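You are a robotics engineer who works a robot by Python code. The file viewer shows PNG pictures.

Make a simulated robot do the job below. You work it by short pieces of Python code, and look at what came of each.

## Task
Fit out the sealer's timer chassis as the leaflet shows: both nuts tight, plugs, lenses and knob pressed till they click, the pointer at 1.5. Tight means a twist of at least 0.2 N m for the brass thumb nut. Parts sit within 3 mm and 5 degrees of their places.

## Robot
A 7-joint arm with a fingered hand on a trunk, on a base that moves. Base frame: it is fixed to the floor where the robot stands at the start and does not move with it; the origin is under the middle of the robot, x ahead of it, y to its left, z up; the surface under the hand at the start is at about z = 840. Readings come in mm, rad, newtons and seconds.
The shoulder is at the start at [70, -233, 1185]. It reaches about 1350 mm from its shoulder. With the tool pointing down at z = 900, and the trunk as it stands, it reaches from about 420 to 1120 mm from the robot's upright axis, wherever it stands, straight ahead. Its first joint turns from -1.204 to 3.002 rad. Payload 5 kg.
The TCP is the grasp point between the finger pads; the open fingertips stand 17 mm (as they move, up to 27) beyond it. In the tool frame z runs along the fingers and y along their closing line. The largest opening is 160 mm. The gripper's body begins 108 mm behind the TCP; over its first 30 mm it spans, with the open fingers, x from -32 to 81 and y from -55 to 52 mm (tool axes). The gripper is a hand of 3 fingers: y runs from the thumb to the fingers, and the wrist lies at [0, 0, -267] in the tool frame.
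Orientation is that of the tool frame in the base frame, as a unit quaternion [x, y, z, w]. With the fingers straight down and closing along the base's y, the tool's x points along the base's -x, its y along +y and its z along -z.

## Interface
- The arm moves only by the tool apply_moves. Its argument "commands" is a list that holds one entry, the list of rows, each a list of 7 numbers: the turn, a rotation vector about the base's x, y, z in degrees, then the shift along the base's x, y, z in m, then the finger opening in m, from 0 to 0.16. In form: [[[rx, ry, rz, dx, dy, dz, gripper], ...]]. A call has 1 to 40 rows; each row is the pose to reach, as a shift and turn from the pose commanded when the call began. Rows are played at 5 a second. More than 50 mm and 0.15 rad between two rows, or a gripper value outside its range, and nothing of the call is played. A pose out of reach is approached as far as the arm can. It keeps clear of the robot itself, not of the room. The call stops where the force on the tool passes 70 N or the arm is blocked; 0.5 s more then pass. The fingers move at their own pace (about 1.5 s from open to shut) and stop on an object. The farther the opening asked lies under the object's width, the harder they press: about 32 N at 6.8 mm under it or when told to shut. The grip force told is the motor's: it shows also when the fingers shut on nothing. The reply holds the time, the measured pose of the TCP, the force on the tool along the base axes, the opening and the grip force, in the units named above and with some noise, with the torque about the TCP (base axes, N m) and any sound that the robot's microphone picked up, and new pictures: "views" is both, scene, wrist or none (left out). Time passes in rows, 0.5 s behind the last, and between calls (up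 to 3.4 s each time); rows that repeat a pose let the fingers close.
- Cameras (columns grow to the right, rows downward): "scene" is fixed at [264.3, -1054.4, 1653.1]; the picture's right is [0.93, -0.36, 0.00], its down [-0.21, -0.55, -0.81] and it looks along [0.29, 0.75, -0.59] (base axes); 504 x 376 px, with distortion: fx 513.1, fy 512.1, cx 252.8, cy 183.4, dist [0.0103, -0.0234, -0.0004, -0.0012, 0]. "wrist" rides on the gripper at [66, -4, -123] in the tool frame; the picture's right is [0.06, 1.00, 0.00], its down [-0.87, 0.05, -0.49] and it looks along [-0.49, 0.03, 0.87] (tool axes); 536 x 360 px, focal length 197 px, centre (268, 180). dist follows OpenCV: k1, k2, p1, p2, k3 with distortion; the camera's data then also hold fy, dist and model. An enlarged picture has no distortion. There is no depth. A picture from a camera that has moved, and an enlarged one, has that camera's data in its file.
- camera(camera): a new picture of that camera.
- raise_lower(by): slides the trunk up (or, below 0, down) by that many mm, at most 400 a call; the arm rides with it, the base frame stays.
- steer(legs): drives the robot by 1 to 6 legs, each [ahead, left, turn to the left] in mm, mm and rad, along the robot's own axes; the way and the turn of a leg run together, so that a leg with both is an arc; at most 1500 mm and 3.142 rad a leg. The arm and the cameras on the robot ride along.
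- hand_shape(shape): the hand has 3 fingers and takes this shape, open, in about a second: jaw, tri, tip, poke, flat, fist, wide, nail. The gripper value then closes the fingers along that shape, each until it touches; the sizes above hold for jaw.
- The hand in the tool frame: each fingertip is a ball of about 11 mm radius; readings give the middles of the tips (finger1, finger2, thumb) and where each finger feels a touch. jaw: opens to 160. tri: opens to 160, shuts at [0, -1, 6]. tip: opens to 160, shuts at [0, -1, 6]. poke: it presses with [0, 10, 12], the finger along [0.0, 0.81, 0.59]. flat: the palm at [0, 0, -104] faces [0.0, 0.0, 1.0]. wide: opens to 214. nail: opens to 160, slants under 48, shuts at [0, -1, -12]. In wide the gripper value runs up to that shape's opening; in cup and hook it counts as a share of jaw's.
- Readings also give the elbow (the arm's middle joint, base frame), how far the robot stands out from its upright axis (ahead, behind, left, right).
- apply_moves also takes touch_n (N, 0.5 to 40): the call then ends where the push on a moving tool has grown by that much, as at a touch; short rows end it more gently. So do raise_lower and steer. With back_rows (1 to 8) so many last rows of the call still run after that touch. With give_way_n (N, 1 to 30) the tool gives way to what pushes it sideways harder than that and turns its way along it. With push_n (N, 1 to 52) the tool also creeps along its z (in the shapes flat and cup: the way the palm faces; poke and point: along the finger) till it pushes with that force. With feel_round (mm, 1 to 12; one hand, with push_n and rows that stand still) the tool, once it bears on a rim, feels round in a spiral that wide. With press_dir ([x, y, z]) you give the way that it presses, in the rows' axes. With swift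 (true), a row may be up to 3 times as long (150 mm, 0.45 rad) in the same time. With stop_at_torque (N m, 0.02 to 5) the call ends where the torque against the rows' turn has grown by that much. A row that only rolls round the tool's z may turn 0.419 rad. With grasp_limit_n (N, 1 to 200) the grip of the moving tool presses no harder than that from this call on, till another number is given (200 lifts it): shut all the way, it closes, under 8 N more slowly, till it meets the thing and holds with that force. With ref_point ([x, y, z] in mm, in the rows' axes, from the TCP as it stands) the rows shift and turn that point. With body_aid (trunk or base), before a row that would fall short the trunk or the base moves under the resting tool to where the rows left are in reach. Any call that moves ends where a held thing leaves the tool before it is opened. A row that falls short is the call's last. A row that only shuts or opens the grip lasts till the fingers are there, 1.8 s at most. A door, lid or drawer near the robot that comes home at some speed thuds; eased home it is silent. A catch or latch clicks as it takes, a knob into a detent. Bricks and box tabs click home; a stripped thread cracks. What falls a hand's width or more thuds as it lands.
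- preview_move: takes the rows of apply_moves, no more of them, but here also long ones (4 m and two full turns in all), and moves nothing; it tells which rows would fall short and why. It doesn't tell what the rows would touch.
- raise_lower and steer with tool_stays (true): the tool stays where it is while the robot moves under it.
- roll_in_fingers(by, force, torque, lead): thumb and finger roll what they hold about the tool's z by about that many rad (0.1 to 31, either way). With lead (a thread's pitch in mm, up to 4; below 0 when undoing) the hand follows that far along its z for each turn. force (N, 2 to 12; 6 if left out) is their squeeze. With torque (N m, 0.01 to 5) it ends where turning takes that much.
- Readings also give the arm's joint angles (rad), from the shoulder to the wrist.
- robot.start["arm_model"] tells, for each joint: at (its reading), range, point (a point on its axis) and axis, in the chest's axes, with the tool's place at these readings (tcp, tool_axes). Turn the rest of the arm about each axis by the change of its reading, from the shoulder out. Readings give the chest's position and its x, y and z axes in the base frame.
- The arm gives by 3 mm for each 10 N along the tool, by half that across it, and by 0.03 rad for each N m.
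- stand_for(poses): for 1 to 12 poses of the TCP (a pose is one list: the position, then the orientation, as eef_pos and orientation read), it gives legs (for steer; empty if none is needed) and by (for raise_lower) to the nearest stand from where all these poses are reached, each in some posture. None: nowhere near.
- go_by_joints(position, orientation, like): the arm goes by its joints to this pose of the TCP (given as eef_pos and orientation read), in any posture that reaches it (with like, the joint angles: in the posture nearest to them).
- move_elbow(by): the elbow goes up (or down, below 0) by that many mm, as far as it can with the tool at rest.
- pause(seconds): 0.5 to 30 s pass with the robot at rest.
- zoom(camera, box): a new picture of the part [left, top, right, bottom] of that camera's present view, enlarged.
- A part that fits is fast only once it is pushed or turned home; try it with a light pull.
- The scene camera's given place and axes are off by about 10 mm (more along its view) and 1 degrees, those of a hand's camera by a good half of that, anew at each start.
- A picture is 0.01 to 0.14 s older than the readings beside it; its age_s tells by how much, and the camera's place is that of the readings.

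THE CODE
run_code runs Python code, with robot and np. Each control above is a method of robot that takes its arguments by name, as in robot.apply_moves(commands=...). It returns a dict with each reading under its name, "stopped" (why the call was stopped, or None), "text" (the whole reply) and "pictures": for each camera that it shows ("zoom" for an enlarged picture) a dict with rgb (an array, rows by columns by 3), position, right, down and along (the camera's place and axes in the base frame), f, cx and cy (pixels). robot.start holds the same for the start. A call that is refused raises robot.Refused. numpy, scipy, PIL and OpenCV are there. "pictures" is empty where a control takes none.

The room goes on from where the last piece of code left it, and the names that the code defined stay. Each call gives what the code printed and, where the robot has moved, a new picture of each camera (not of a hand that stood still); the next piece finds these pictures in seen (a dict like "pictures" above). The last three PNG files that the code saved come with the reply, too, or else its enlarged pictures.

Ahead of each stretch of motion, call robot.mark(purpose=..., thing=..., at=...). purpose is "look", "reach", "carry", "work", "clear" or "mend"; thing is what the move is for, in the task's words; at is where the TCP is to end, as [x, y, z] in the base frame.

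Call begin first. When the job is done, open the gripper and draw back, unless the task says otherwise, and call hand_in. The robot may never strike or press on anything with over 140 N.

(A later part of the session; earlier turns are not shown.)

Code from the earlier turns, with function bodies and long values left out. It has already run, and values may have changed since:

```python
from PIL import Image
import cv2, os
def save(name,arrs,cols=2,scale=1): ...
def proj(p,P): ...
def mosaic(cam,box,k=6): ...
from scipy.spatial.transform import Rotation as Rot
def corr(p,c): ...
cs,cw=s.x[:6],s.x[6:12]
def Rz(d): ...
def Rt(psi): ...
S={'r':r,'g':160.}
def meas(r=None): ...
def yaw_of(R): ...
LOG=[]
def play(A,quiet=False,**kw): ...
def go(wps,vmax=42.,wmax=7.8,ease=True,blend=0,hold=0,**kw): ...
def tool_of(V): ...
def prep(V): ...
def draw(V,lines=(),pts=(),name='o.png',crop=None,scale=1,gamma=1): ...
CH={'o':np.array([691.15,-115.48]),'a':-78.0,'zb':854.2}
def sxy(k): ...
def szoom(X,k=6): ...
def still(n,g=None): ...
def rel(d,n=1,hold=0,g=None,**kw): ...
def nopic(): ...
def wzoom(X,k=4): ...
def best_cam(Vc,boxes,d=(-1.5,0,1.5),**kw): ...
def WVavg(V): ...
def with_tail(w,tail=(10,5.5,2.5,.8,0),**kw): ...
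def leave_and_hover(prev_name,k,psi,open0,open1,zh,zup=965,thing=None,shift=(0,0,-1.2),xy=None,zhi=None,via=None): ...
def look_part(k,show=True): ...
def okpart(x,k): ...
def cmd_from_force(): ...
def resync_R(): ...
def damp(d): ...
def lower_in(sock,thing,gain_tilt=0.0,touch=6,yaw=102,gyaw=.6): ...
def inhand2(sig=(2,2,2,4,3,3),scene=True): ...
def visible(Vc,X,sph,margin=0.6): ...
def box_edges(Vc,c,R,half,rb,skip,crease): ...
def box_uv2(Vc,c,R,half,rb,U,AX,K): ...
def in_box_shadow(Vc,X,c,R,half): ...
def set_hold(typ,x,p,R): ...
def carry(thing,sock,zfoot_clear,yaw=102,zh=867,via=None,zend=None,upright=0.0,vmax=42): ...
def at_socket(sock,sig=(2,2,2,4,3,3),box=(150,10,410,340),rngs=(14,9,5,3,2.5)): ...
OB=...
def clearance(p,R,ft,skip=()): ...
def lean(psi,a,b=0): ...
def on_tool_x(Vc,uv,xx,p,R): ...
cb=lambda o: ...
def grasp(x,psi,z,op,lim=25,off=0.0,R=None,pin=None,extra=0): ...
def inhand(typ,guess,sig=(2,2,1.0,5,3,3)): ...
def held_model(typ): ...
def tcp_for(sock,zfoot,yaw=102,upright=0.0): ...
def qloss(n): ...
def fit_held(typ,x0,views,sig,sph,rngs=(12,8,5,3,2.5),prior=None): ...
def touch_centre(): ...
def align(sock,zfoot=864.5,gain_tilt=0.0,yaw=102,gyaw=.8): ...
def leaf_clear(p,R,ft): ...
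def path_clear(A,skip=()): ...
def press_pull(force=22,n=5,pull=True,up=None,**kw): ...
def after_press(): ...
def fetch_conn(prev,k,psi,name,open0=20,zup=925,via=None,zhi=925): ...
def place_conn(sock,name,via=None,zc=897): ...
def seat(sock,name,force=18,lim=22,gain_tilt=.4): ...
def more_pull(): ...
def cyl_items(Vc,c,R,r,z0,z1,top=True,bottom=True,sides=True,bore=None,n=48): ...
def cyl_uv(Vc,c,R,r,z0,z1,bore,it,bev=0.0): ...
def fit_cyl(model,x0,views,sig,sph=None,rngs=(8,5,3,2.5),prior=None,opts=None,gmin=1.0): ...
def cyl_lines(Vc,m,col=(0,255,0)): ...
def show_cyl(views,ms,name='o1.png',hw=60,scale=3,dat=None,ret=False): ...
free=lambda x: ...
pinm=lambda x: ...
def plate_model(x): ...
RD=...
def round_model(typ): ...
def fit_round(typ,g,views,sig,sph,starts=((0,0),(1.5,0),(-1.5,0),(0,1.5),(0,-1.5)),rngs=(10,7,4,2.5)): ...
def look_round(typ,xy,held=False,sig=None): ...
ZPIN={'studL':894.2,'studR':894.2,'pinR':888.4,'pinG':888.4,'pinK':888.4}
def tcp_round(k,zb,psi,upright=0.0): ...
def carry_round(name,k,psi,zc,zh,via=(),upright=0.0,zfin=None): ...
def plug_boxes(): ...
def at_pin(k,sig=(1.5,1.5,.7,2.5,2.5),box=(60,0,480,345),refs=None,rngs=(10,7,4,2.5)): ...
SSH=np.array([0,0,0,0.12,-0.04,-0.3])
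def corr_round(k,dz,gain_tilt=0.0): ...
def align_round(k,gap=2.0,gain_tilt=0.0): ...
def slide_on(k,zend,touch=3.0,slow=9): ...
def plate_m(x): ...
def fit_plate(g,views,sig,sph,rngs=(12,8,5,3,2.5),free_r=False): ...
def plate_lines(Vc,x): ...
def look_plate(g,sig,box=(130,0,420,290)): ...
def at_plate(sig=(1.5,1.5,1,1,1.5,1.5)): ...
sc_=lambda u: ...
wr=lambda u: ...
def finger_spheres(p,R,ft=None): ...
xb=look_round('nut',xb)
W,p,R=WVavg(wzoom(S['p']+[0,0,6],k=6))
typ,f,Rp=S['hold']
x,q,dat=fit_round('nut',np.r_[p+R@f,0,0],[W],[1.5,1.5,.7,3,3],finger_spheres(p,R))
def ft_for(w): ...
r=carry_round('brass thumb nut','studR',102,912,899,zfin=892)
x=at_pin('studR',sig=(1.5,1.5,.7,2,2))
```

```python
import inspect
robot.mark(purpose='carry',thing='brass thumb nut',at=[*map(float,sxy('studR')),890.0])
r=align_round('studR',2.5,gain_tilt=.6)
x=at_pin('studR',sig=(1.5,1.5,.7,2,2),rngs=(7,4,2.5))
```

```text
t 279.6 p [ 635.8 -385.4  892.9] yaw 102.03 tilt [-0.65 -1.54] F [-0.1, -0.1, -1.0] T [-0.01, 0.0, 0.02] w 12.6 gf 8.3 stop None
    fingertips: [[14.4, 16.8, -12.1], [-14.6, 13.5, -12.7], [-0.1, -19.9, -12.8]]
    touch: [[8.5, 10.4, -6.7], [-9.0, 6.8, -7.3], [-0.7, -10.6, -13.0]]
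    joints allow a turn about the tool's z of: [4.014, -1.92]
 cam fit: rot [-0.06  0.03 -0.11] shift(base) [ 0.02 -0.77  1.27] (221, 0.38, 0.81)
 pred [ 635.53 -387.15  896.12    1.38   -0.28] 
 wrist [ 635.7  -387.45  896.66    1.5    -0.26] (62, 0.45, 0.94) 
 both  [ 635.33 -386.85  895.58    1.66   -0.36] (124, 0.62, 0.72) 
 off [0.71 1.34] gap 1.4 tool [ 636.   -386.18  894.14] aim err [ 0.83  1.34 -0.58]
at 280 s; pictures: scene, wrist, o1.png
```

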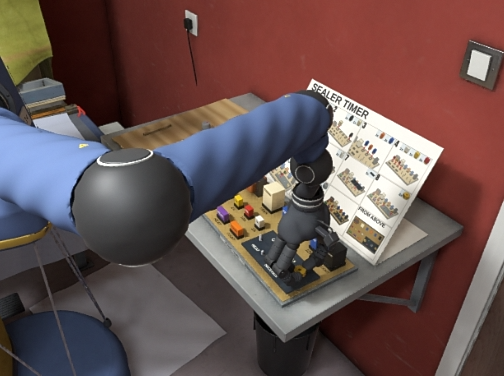

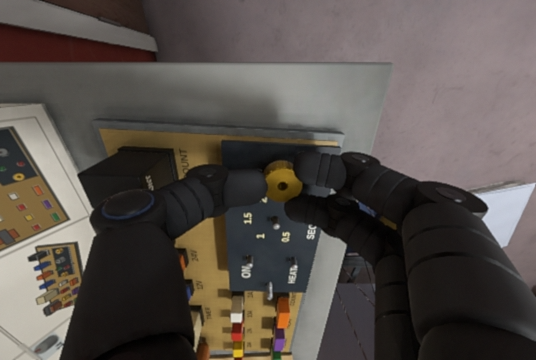

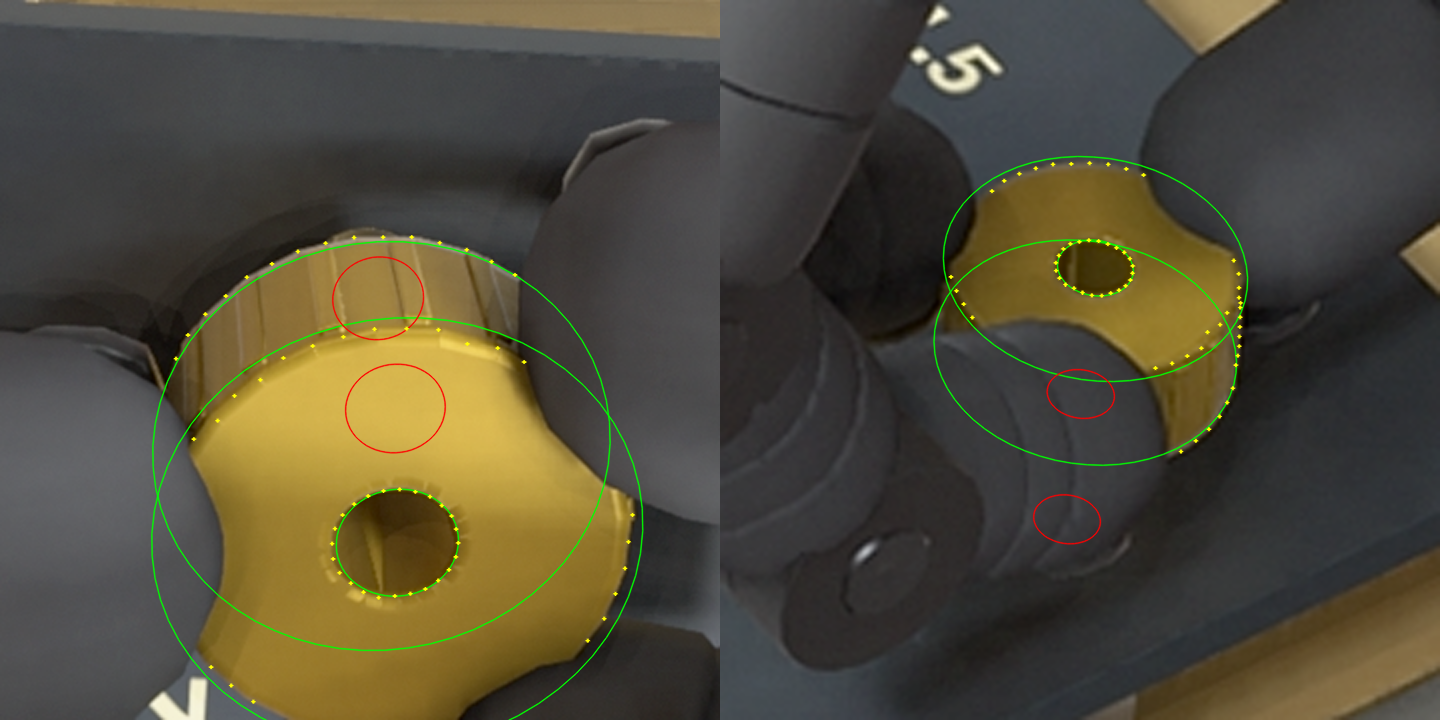

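```python
S['held_x'][:2]=sxy('studR')+[0.85,1.0]
zb=slide_on('studR',884,touch=2.5)
print(S['r']['text'])
```

```text
t 281.2 p [ 635.3 -387.1  880.4] yaw 102.03 tilt [-0.65 -1.54] F [0.0, 0.6, 0.7] T [0.01, 0.03, 0.01] w 13.2 gf 5.4 stop None
    fingertips: [[14.3, 15.4, -12.2], [-14.6, 13.5, -12.7], [-0.1, -19.9, -12.8]]
    touch: [[9.1, 8.3, -8.7], [-9.1, 6.5, -4.6], [-0.6, -11.5, -13.5]]
    joints allow a turn about the tool's z of: [4.014, -1.92]
part bottom at 881.8
clock: 281.2
eef_pos: [635.3, -387.1, 880.4]
orientation: [0.777, -0.629, 0.004, 0.014]
contact_force: [0.0, 0.6, 0.7]
torque: [0.01, 0.03, 0.01]
grip_width: 13.2
grip_force: 5.4
shape: nail
fingertips: [[14.3, 15.4, -12.2], [-14.6, 13.5, -12.7], [-0.1, -19.9, -12.8]]
touch: [[9.1, 8.3, -8.7], [-9.1, 6.5, -4.6], [-0.6, -11.5, -13.5]]
joint angles: [2.241, 1.122, -2.314, 2.007, -1.374, 0.178, -0.983]
elbow: [294.1, -616.1, 1331.3]
joints allow a turn about the tool's z of: [4.014, -1.92]
trunk travel left (down, up): [-576.0, 364.0]
robot x, y, heading: [0.6, 106.1, -0.002]
stands out: [723.0, 280.0, 280.0, 833.0]
chest position: [4.5, 103.7, 1185.2]
chest axes: [[1.0, 0.0, -0.0035], [0.0, 1.0, 0.0055], [0.0035, -0.0055, 1.0]]
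at 281 s; pictures: scene, wrist
```

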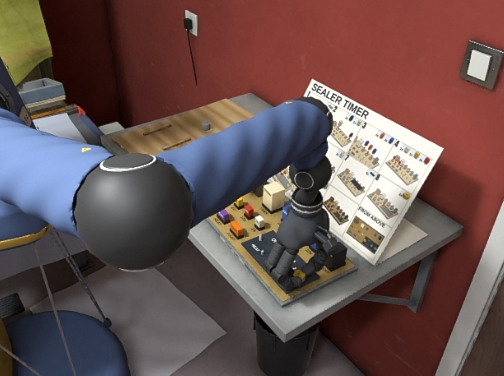

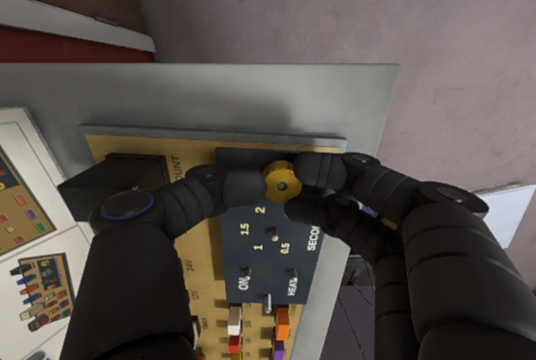

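```python
x=at_pin('studR',sig=(1.5,1.5,2.5,3,3),rngs=(12,7,4,2.5))
```

```text
cam fit: rot [-0.12  0.07 -0.  ] shift(base) [-0.49 -0.67  0.69] (147, 0.36, 0.84)
 pred [ 633.99 -388.35  882.87    1.62   -0.33] 
 wrist [ 634.65 -389.1   884.68    1.11   -0.05] (60, 0.36, 0.92) 
 both  [ 634.3  -388.17  883.78    2.84    0.35] (121, 0.91, 0.59) 
 off [-0.32  0.02] gap -10.4 tool [ 634.66 -387.68  881.43] aim err [-0.79 -0.7   1.37]
at 281 s; pictures: o1.png
```

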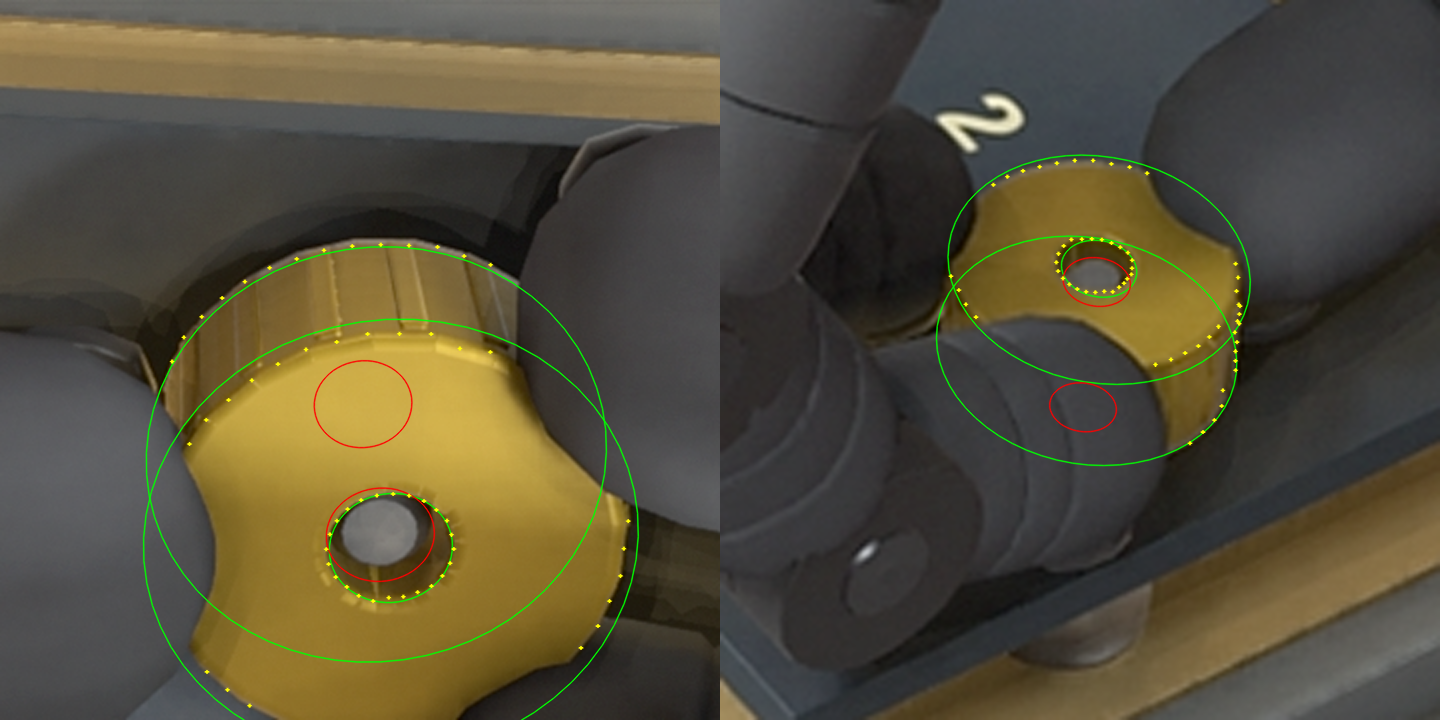

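```python
r=rel([0,0,-3.5],n=4,hold=2,touch_n=2.0)
```

```text
t 282.1 p [ 635.2 -387.2  880.6] yaw 102.03 tilt [-0.73 -1.62] F [0.9, 3.3, 0.4] T [-0.05, 0.0, 0.0] w 12.5 gf 6.5 stop stopped in row 2: the force on the tool changed by as much as was asked; the commanded pose now lies on the row's line, as far along as the tool got
    fingertips: [[14.7, 16.3, -11.7], [-14.6, 13.5, -12.7], [-0.4, -21.6, -12.3]]
    touch: [[9.7, 9.0, -7.8], [-8.4, 7.5, -5.3], [0.5, -11.2, -13.2]]
    joints allow a turn about the tool's z of: [4.014, -1.92]
    stopped in row 2: the force on the tool changed by as much as was asked; the commanded pose now lies on the row's line, as far along as the tool got
at 282 s; pictures: scene, wrist
```

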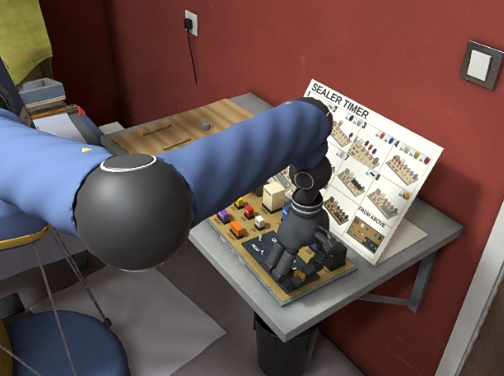

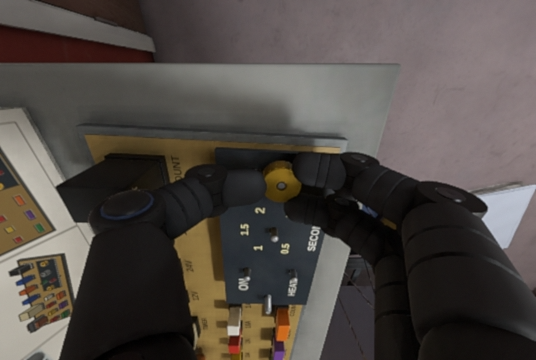

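```python
x=at_pin('studR',sig=(1.5,1.5,2.5,3,3),rngs=(12,7,4,2.5))
```

```text
cam fit: rot [-0.07  0.07  0.01] shift(base) [-0.46 -0.46  0.19] (149, 0.32, 0.87)
 pred [ 634.24 -388.18  883.42    2.77    0.36] 
 wrist [ 634.73 -388.79  883.92    1.82    1.02] (66, 0.37, 0.89) 
 both  [ 634.34 -387.82  882.8     3.17    1.45] (131, 0.87, 0.6) 
 off [-0.27  0.37] gap -11.4 tool [ 634.6  -387.69  881.07] aim err [-0.6  -0.49  0.47]
at 282 s; pictures: o1.png
```

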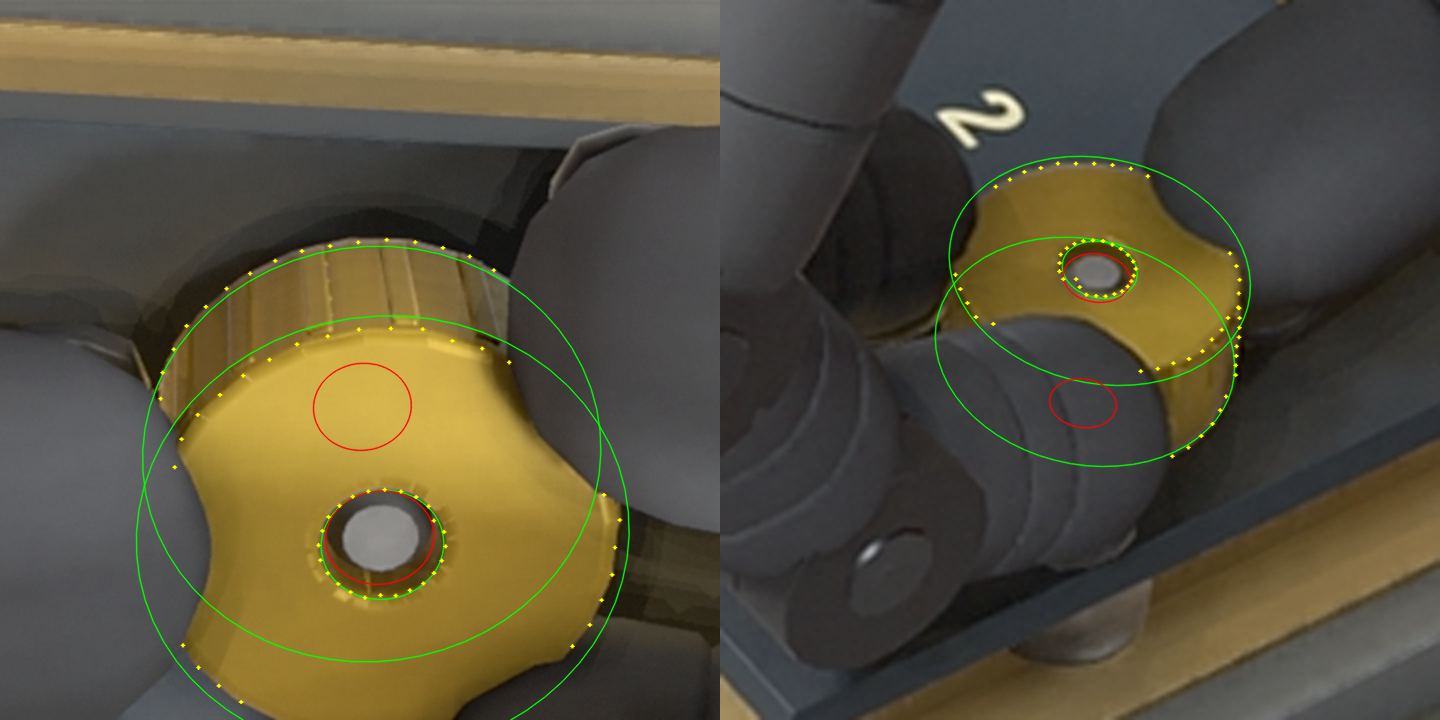

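```python
robot.mark(purpose='work',thing='brass thumb nut',at=[*map(float,sxy('studR')),877.0])
x0=x.copy();V0=S['Vs'];W0=S['W6']
r=go([(S['p']+[0,0.1,0.0],Rt(102),None)],ease=False)
r=robot.roll_in_fingers(by=6.28,lead=1.0,torque=0.25,force=6);S['r']=r;LOG.append(r)
print(r['text'])
```

```text
t 282.6 p [ 635.  -387.1  880.9] yaw 101.93 tilt [ 0.02 -0.16] F [2.4, 0.3, -1.5] T [-0.01, 0.08, 0.01] w 12.0 gf 8.3 stop None
    fingertips: [[15.1, 16.4, -12.8], [-14.6, 13.5, -12.7], [-0.4, -21.6, -12.3]]
    touch: [[9.1, 9.2, -5.0], [-10.2, 5.7, -5.4], [0.2, -12.7, -13.1]]
    joints allow a turn about the tool's z of: [4.014, -1.92]
clock: 324.7
eef_pos: [634.8, -390.3, 882.1]
orientation: [0.904, 0.427, 0.003, -0.001]
contact_force: [-1.1, 0.8, 0.8]
mean force: [-0.77, 1.03, 0.55]
torque: [0.01, -0.03, 0.0]
grip_width: 20.8
grip_force: 0.1
shape: nail
fingertips: [[14.8, 20.3, -10.7], [-14.9, 20.9, -11.7], [-0.5, -22.7, -13.0]]
touch: [-, -, [1.2, -13.4, -11.0]]
joint angles: [2.079, 1.197, -2.077, 1.998, -1.466, 0.147, 3.025]
elbow: [286.3, -634.5, 1282.3]
trunk travel left (down, up): [-576.0, 364.0]
robot x, y, heading: [0.6, 106.1, -0.002]
stands out: [717.0, 280.0, 280.0, 845.0]
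chest position: [3.5, 103.2, 1184.5]
chest axes: [[1.0, -0.0001, -0.0032], [0.0001, 1.0, 0.0055], [0.0032, -0.0055, 1.0]]
fingers rolled: 6.283
strokes: 8
at 325 s; pictures: scene, wrist
```

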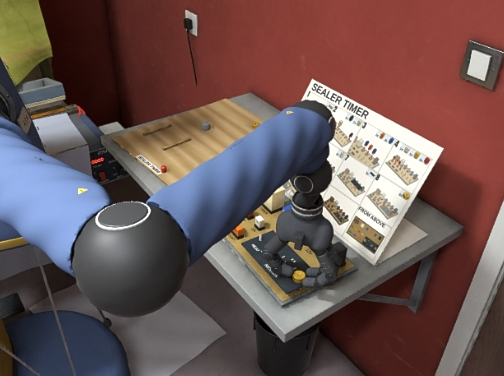

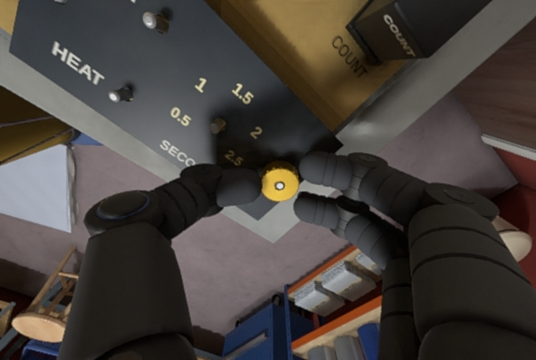

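```python
p,R=meas(r);print(yaw_of(R),np.degrees(R[:2,2]))
S['p'],S['R']=p,R;resync_R();S['g']=20.8
Vs=corr(szoom(np.r_[sxy('studR'),888]),SSH)
V=wzoom(np.r_[sxy('studR'),888],k=6);W,p,R=WVavg(V)
g=np.r_[sxy('studR'),881.5,0,0]
sph=finger_spheres(p,R)
xs,q,dat=fit_round('nut',g,[Vs],(.3,.3,3,.1,.1),sph,starts=((0,0),),rngs=(14,7,4,2.5));print('scene',xs,q)
xs0,q0,dat0=fit_round('nut',np.r_[sxy('studR'),883,0,0],[V0],(.3,.3,3,.1,.1),sph[:0] if False else finger_spheres(np.array([634.6,-387.7,881.1]),Rt(102),[[14.7,16.3,-11.7],[-14.6,13.5,-12.7],[-0.4,-21.6,-12.3]]),starts=((0,0),),rngs=(14,7,4,2.5));print('before',xs0,q0)
ims=[]
for Vc,xx,dd in((V0,xs0,dat0),(Vs,xs,dat)):
    u=proj(Vc,np.r_[sxy('studR'),888]);hw=90
    ims.append(draw(Vc,cyl_lines(Vc,round_model('nut')(xx)[0]),pts=[(d[3],(255,255,0)) for d in dd],name=None,crop=(u[0]-hw,u[1]-hw,u[0]+hw,u[1]+hw),scale=4,gamma=.75))
save('o1.png',ims)
M=mosaic('scene',[200,170,380,320],k=6);Image.fromarray(M['rgb']).save('o2.png')
Image.fromarray(W['rgb']).resize((1072,720),Image.BICUBIC).save('o3.png')
```

```text
-129.43290392456117 [0.26 0.25]
scene [ 634.62 -388.21  881.57    0.01   -0.01] (89, 0.83, 0.64)
before [ 634.48 -388.12  882.84    0.01   -0.  ] (65, 0.96, 0.68)
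at 325 s; pictures: o1.png, o2.png, o3.png
```

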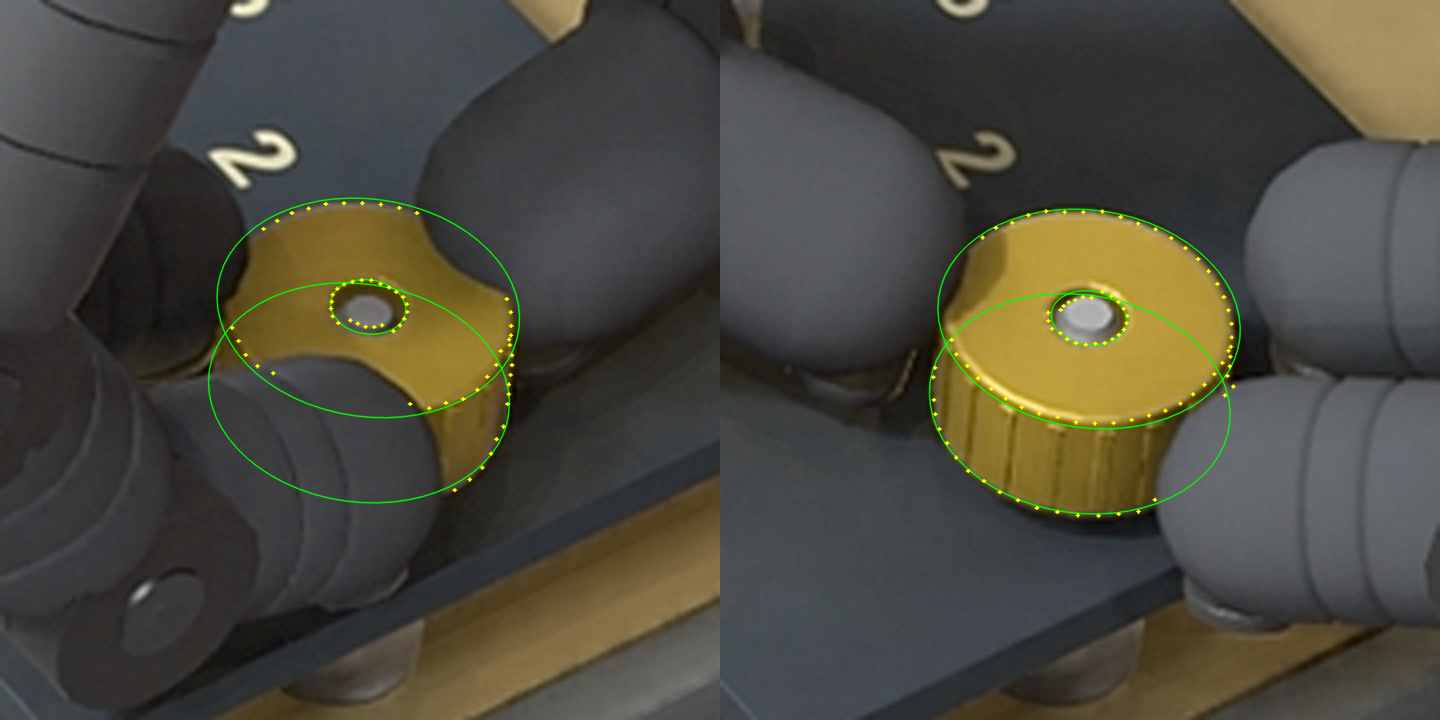

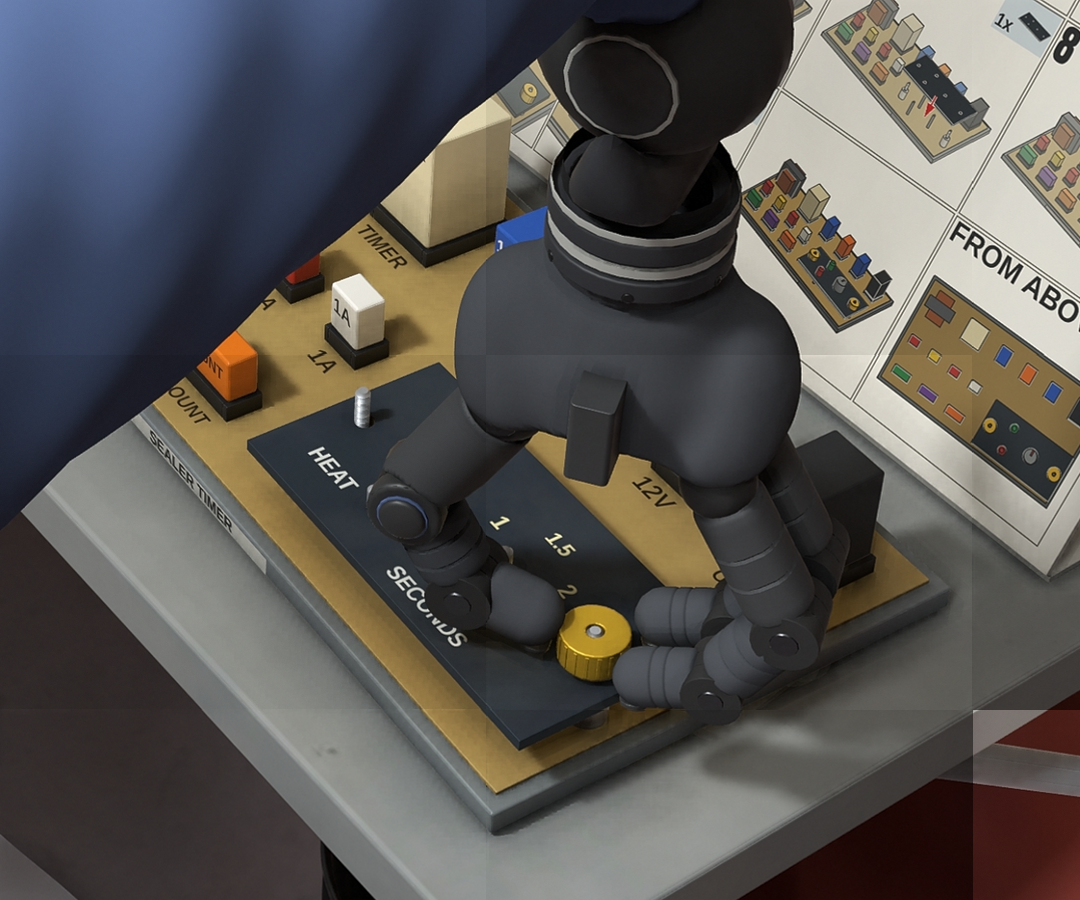

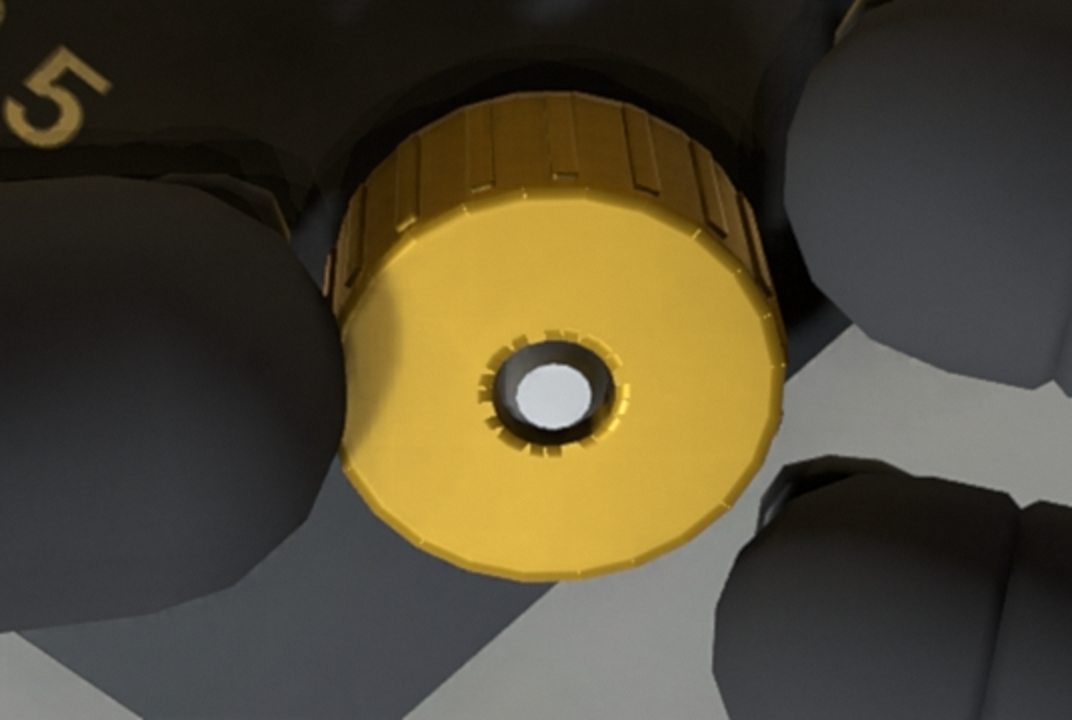

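```python
def pin_clear(p,R,ft,pins=('pinK','pinR','pinG')):
    sph=finger_spheres(p,R,ft);out=99
    for k in pins:
        dr=np.maximum(np.linalg.norm(sph[:,:2]-sxy(k),axis=1)-3.0,0);dz=np.maximum(sph[:,2]-ZPIN[k],0)
        out=min(out,(np.hypot(dr,dz)-sph[:,3]).min())
    return out
xw,q,dat=fit_round('nut',np.r_[sxy('studR'),881.6,0,0],[W],(2,2,.3,.1,.1),sph,starts=((0,0),));print('wrist',xw,q,'in tool',R.T@(xw[:3]-p),'tool',p)
FTc=[[14.6,15,-12.5],[-14.6,15,-12.5],[0,-21,-12.6]];FTo=[[14.8,22,-11.5],[-14.8,22,-11.5],[0,-25,-13]]
for z in (882,880,878.8):
    print('z',z)
    for ft in (FTc,FTo):
        print([(ps,round(pin_clear(np.r_[sxy('studR'),z],Rt(ps),ft),1)) for ps in range(-130,215,10) if pin_clear(np.r_[sxy('studR'),z],Rt(ps),ft)<6])
print([(ps,round(leaf_clear(np.r_[sxy('studR'),880],Rt(ps),FTo)),clearance(np.r_[sxy('studR'),880],Rt(ps),FTo,skip=('plate',))) for ps in range(-130,215,20)])
Mc=dict(M);prep(Mc);Mc=corr(corr(Mc,cs),SSH)
im=Mc['rgb'].copy()
for s in sph:
    u=proj(Mc,s[:3]);d=np.dot(s[:3]-np.array(Mc['position']),Mc['along']);cv2.circle(im,(int(u[0]),int(u[1])),int(s[3]*Mc['f']/d),(0,255,0),1)
Image.fromarray(im[400:780,330:890]).resize((1680,1140),Image.BICUBIC).save('o1.png')
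```

```text
wrist [ 634.86 -388.66  881.54    0.01   -0.  ] (95, 1.12, 0.56) in tool [ 0.06 -0.43  0.26] tool [ 635.16 -388.98  881.8 ]
z 882
[(180, np.float64(3.8)), (190, np.float64(1.4)), (200, np.float64(2.4))]
[(-10, np.float64(3.6)), (0, np.float64(4.3)), (20, np.float64(5.3)), (30, np.float64(3.6)), (40, np.float64(4.7)), (180, np.float64(3.4)), (190, np.float64(1.0)), (200, np.float64(1.9))]
z 880
[(-10, np.float64(5.2)), (30, np.float64(5.2)), (40, np.float64(6.0)), (180, np.float64(2.3)), (190, np.float64(-0.5)), (200, np.float64(0.7)), (210, np.float64(5.6))]
[(-20, np.float64(4.6)), (-10, np.float64(1.9)), (0, np.float64(2.4)), (20, np.float64(3.5)), (30, np.float64(1.8)), (40, np.float64(3.1)), (180, np.float64(1.8)), (190, np.float64(-0.9)), (200, np.float64(0.1)), (210, np.float64(5.4))]
z 878.8
[(-10, np.float64(4.2)), (0, np.float64(5.3)), (30, np.float64(4.2)), (40, np.float64(5.0)), (180, np.float64(1.4)), (190, np.float64(-1.6)), (200, np.float64(-0.3)), (210, np.float64(4.9))]
[(-20, np.float64(3.7)), (-10, np.float64(0.8)), (0, np.float64(1.3)), (10, np.float64(5.5)), (20, np.float64(2.5)), (30, np.float64(0.7)), (40, np.float64(2.1)), (180, np.float64(0.8)), (190, np.float64(-2.1)), (200, np.float64(-1.0)), (210, np.float64(4.6))]
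[(-130, 154, {}), (-110, 147, {}), (-90, 144, {}), (-70, 145, {}), (-50, 145, {}), (-30, 150, {}), (-10, 159, {}), (10, 173, {}), (30, 177, {}), (50, 162, {}), (70, 150, {}), (90, 143, {}), (110, 141, {}), (130, 146, {}), (150, 155, {}), (170, 169, {}), (190, 167, {}), (210, 166, {})]
at 325 s; pictures: o1.png
```

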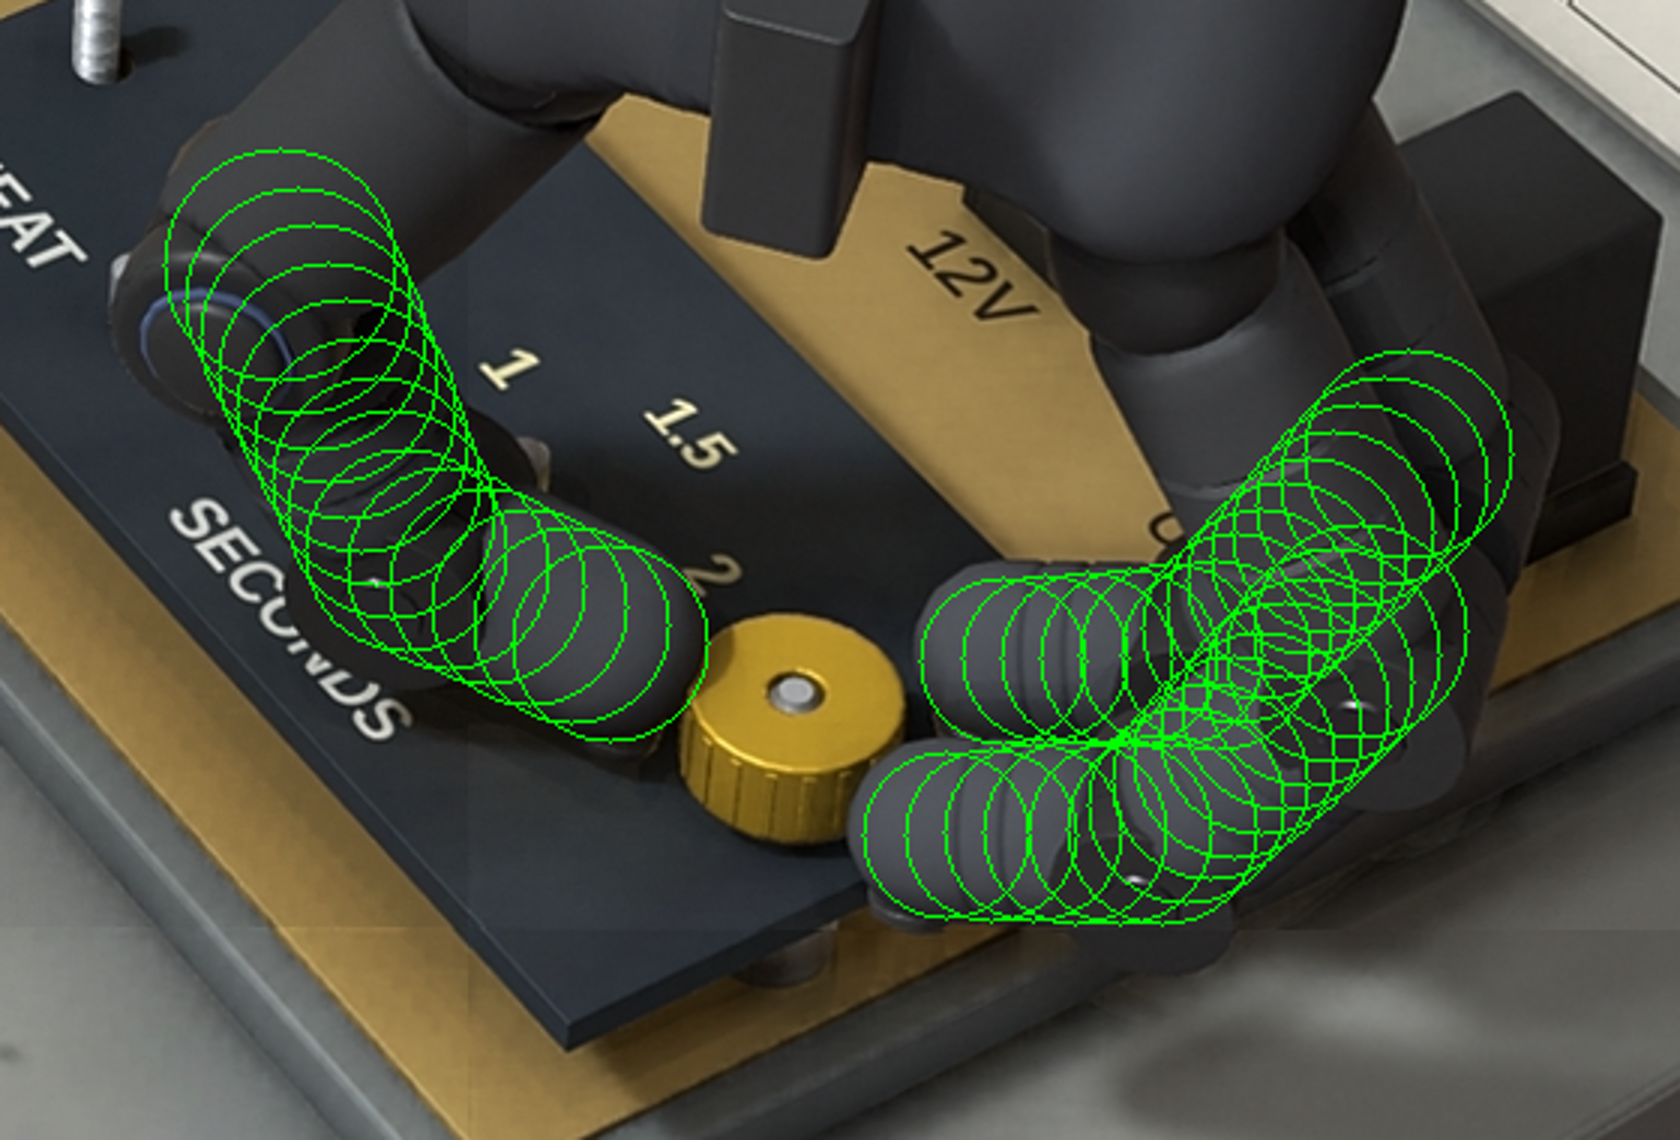

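```python
def pose_avg(n=6):
    ps=[];Rs=[]
    for i in range(n):
        c=robot.camera(camera='wrist')['pictures']['wrist'];a,b=tool_of(c);ps.append(a);Rs.append(b)
    return np.mean(ps,0),Rot.from_matrix(Rs).mean().as_matrix(),np.std(ps,0)
pa,Ra,sd=pose_avg(8);print(pa,sd,yaw_of(Ra),np.degrees(Ra[:2,2]),meas()[0])
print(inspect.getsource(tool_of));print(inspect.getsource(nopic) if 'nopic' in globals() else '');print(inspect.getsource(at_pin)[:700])
```

```text
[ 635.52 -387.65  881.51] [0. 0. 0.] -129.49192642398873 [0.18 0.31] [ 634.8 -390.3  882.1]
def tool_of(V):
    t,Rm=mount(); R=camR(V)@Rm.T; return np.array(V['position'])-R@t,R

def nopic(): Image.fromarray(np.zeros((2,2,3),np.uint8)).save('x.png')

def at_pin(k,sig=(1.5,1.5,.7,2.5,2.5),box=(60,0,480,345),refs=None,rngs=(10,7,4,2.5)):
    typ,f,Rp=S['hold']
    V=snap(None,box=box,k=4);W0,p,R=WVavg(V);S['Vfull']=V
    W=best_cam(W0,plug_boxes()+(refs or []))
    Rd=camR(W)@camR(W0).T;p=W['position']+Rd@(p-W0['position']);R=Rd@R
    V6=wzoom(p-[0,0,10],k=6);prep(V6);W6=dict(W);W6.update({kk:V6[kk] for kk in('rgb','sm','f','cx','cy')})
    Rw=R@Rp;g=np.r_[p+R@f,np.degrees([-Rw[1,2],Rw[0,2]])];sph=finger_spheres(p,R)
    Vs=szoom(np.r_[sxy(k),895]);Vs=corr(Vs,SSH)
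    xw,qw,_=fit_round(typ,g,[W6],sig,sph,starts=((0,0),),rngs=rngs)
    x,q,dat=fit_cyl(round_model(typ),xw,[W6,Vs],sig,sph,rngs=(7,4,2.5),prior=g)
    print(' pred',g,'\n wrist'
at 325 s; pictures: none, as the robot has not moved
```

```python
def roll_rows(deg,z=0.0,g=None,step=23.5):
    n=int(np.ceil(abs(deg)/step+0.9));w=np.ones(n);
    if n>2: w[0]=.6;w[-1]=.5
    t=np.cumsum(w)/w.sum()*np.radians(deg)
    return np.array([[S['p'][0],S['p'][1],S['p'][2]+z,0,0,a,S['g'] if g is None else g] for a in t])
def nut_top(k,z0,show=True):
    Vs=corr(szoom(np.r_[sxy(k),888]),SSH);p,R=meas();sph=finger_spheres(p,R)
    xs,q,dat=fit_round('nut',np.r_[sxy(k),z0,0,0],[Vs],(.3,.3,3,.1,.1),sph,starts=((0,0),),rngs=(10,7,4,2.5))
    u=proj(Vs,np.r_[sxy(k),888]);hw=90
    im=draw(Vs,cyl_lines(Vs,round_model('nut')(xs)[0]),pts=[(d[3],(255,255,0)) for d in dat],name=None,crop=(u[0]-hw,u[1]-hw,u[0]+hw,u[1]+hw),scale=4,gamma=.75)
    print('nut model bottom %.2f top %.2f'%(xs[2],xs[2]+12.2),q);return xs,im
def stroke(back,fwd,up,down,lim=8,tq=0.1,op=27):
    p=S['p'].copy();rows=[]
    if back:
        rows=[[p[0],p[1],p[2]+up,0,0,0,op]]+list(roll_rows(back,up,op))
        last=list(rows[-1]);last[2]=p[2]+up-down
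        if abs(down)>0.05: rows.append(last)
        rows.append(last[:6]+[0])
        r=play(np.array(rows),grasp_limit_n=lim)
        if r['stopped']: return r
    return play(roll_rows(-fwd,0,0),stop_at_torque=tq,grasp_limit_n=lim)
S['p']=np.array([634.9,-388.5,881.8]);S['R']=Rt(-129.45)
robot.mark(purpose='work',thing='brass thumb nut',at=[*map(float,sxy('studR')),880.0])
r=stroke(296,292,2.5,1.5)
xs,im=nut_top('studR',880.5);save('o1.png',[im])
```

```text
t 329.6 p [ 634.4 -388.7  884.1] yaw 166.11 tilt [ 0.21 -0.14] F [0.1, -1.2, -0.2] T [-0.05, 0.02, -0.04] w 11.6 gf 5.7 stop None
    fingertips: [[14.9, 14.1, -11.8], [-15.8, 14.8, -10.9], [0.3, -20.4, -13.0]]
    touch: [[8.8, 6.8, -4.3], [-8.9, 8.0, -3.4], [-0.8, -11.9, -10.2]]
    joints allow a turn about the tool's z of: [5.061, -0.873]
t 333.2 p [ 634.9 -388.7  884.4] yaw -126.36 tilt [0.46 0.1 ] F [0.9, 3.3, 0.0] T [-0.01, 0.0, 0.03] w 11.3 gf 8.0 stop None
    fingertips: [[14.9, 14.1, -11.8], [-15.8, 13.9, -12.4], [0.3, -20.4, -13.0]]
    touch: [[8.7, 5.8, -3.2], [-9.5, 7.9, -3.1], [0.5, -12.9, -8.4]]
    joints allow a turn about the tool's z of: [0.0, -5.934]
nut model bottom 880.73 top 892.93 (61, 0.75, 0.74)
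at 333 s; pictures: scene, wrist, o1.png
```

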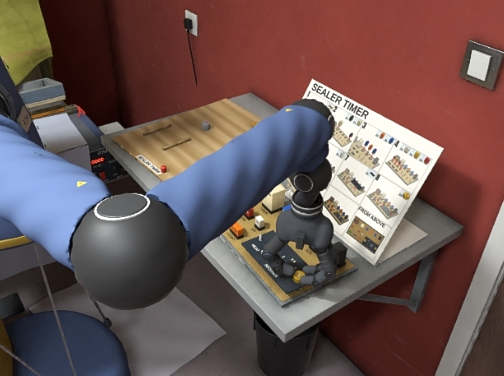

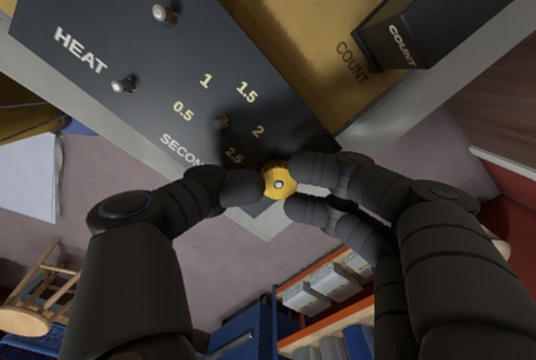

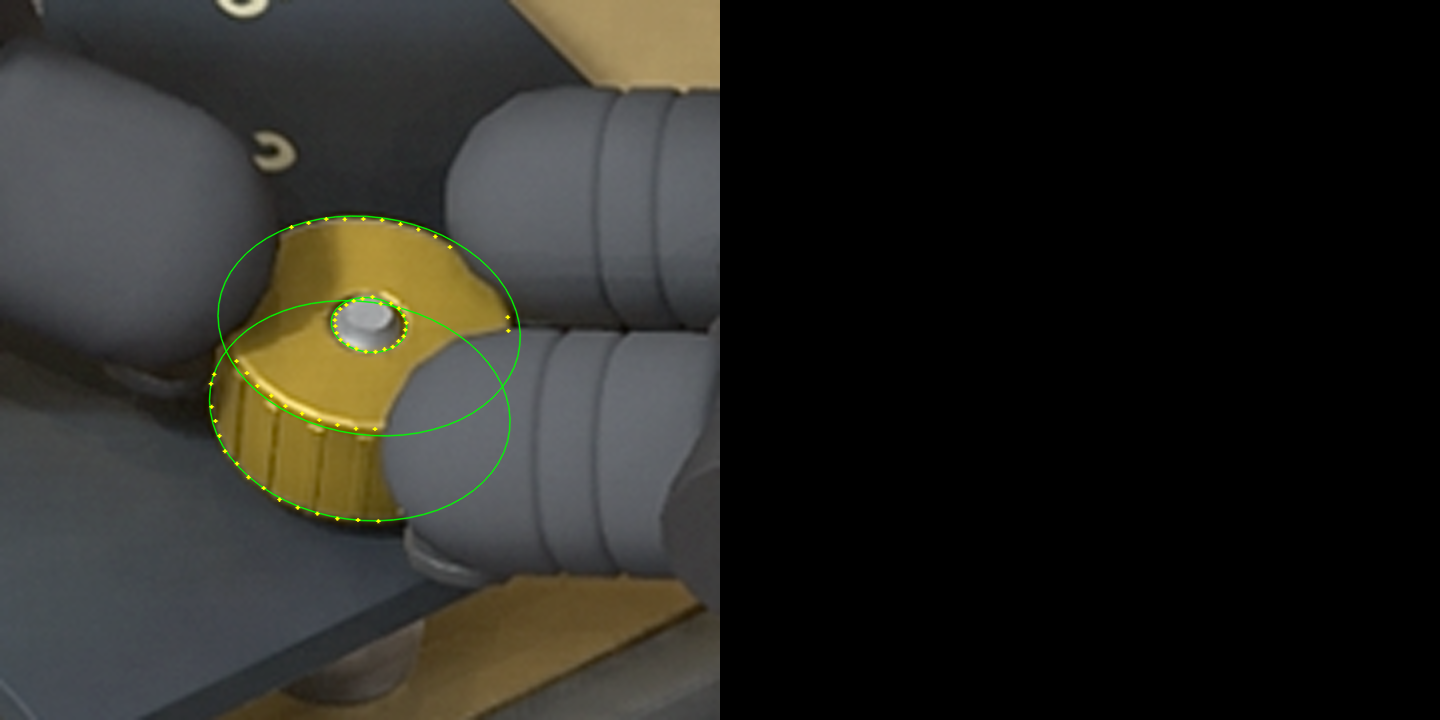

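```python
ims=[]
for up,down,z0 in ((0,1.7,879.9),(1.0,1.8,879.1)):
    r=stroke(292,292,up,down)
    xs,im=nut_top('studR',z0);ims.append(im)
    if r['stopped']: break
save('o1.png',ims)
```

```text
t 339.2 p [ 635.  -389.1  882. ] yaw 166.22 tilt [ 0.09 -0.24] F [0.7, -1.4, 0.7] T [0.01, 0.02, 0.0] w 13.3 gf 6.2 stop None
    fingertips: [[15.3, 15.3, -12.5], [-14.9, 15.7, -10.6], [-0.2, -22.5, -13.2]]
    touch: [[7.9, 8.6, -10.1], [-8.8, 9.0, -5.5], [0.2, -12.0, -11.2]]
    joints allow a turn about the tool's z of: [5.061, -0.873]
t 342.6 p [ 635.2 -388.9  881.7] yaw -126.10 tilt [0.25 0.26] F [-1.1, 1.8, -0.1] T [0.03, -0.01, 0.03] w 12.3 gf 8.3 stop None
    fingertips: [[15.4, 13.4, -11.5], [-14.9, 15.7, -10.6], [-0.2, -22.5, -13.2]]
    touch: [[8.0, 7.7, -7.8], [-8.6, 7.7, -3.3], [0.1, -13.4, -10.6]]
    joints allow a turn about the tool's z of: [0.0, -5.934]
nut model bottom 880.04 top 892.24 (70, 0.94, 0.61)
t 347.7 p [ 636.2 -389.4  880.1] yaw 166.22 tilt [-0.03 -0.23] F [0.9, -1.9, 0.3] T [0.0, 0.03, -0.01] w 11.2 gf 5.6 stop None
    fingertips: [[15.5, 12.4, -11.9], [-15.1, 15.5, -12.0], [-0.2, -22.5, -13.2]]
    touch: [[8.7, 6.2, -6.2], [-8.1, 8.2, -4.4], [0.3, -12.2, -11.7]]
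    joints allow a turn about the tool's z of: [5.061, -0.873]
t 351.2 p [ 636.4 -388.9  880. ] yaw -126.10 tilt [0.41 0.21] F [1.0, 2.4, -0.3] T [-0.01, -0.01, 0.03] w 10.0 gf 8.2 stop None
    fingertips: [[15.6, 12.2, -11.9], [-15.2, 14.1, -10.7], [0.2, -21.2, -13.7]]
    touch: [[9.4, 5.8, -4.0], [-8.6, 7.8, -2.7], [-0.8, -11.9, -9.9]]
    joints allow a turn about the tool's z of: [0.0, -5.934]
nut model bottom 879.36 top 891.56 (65, 1.09, 0.6)
at 351 s; pictures: scene, wrist, o1.png
```

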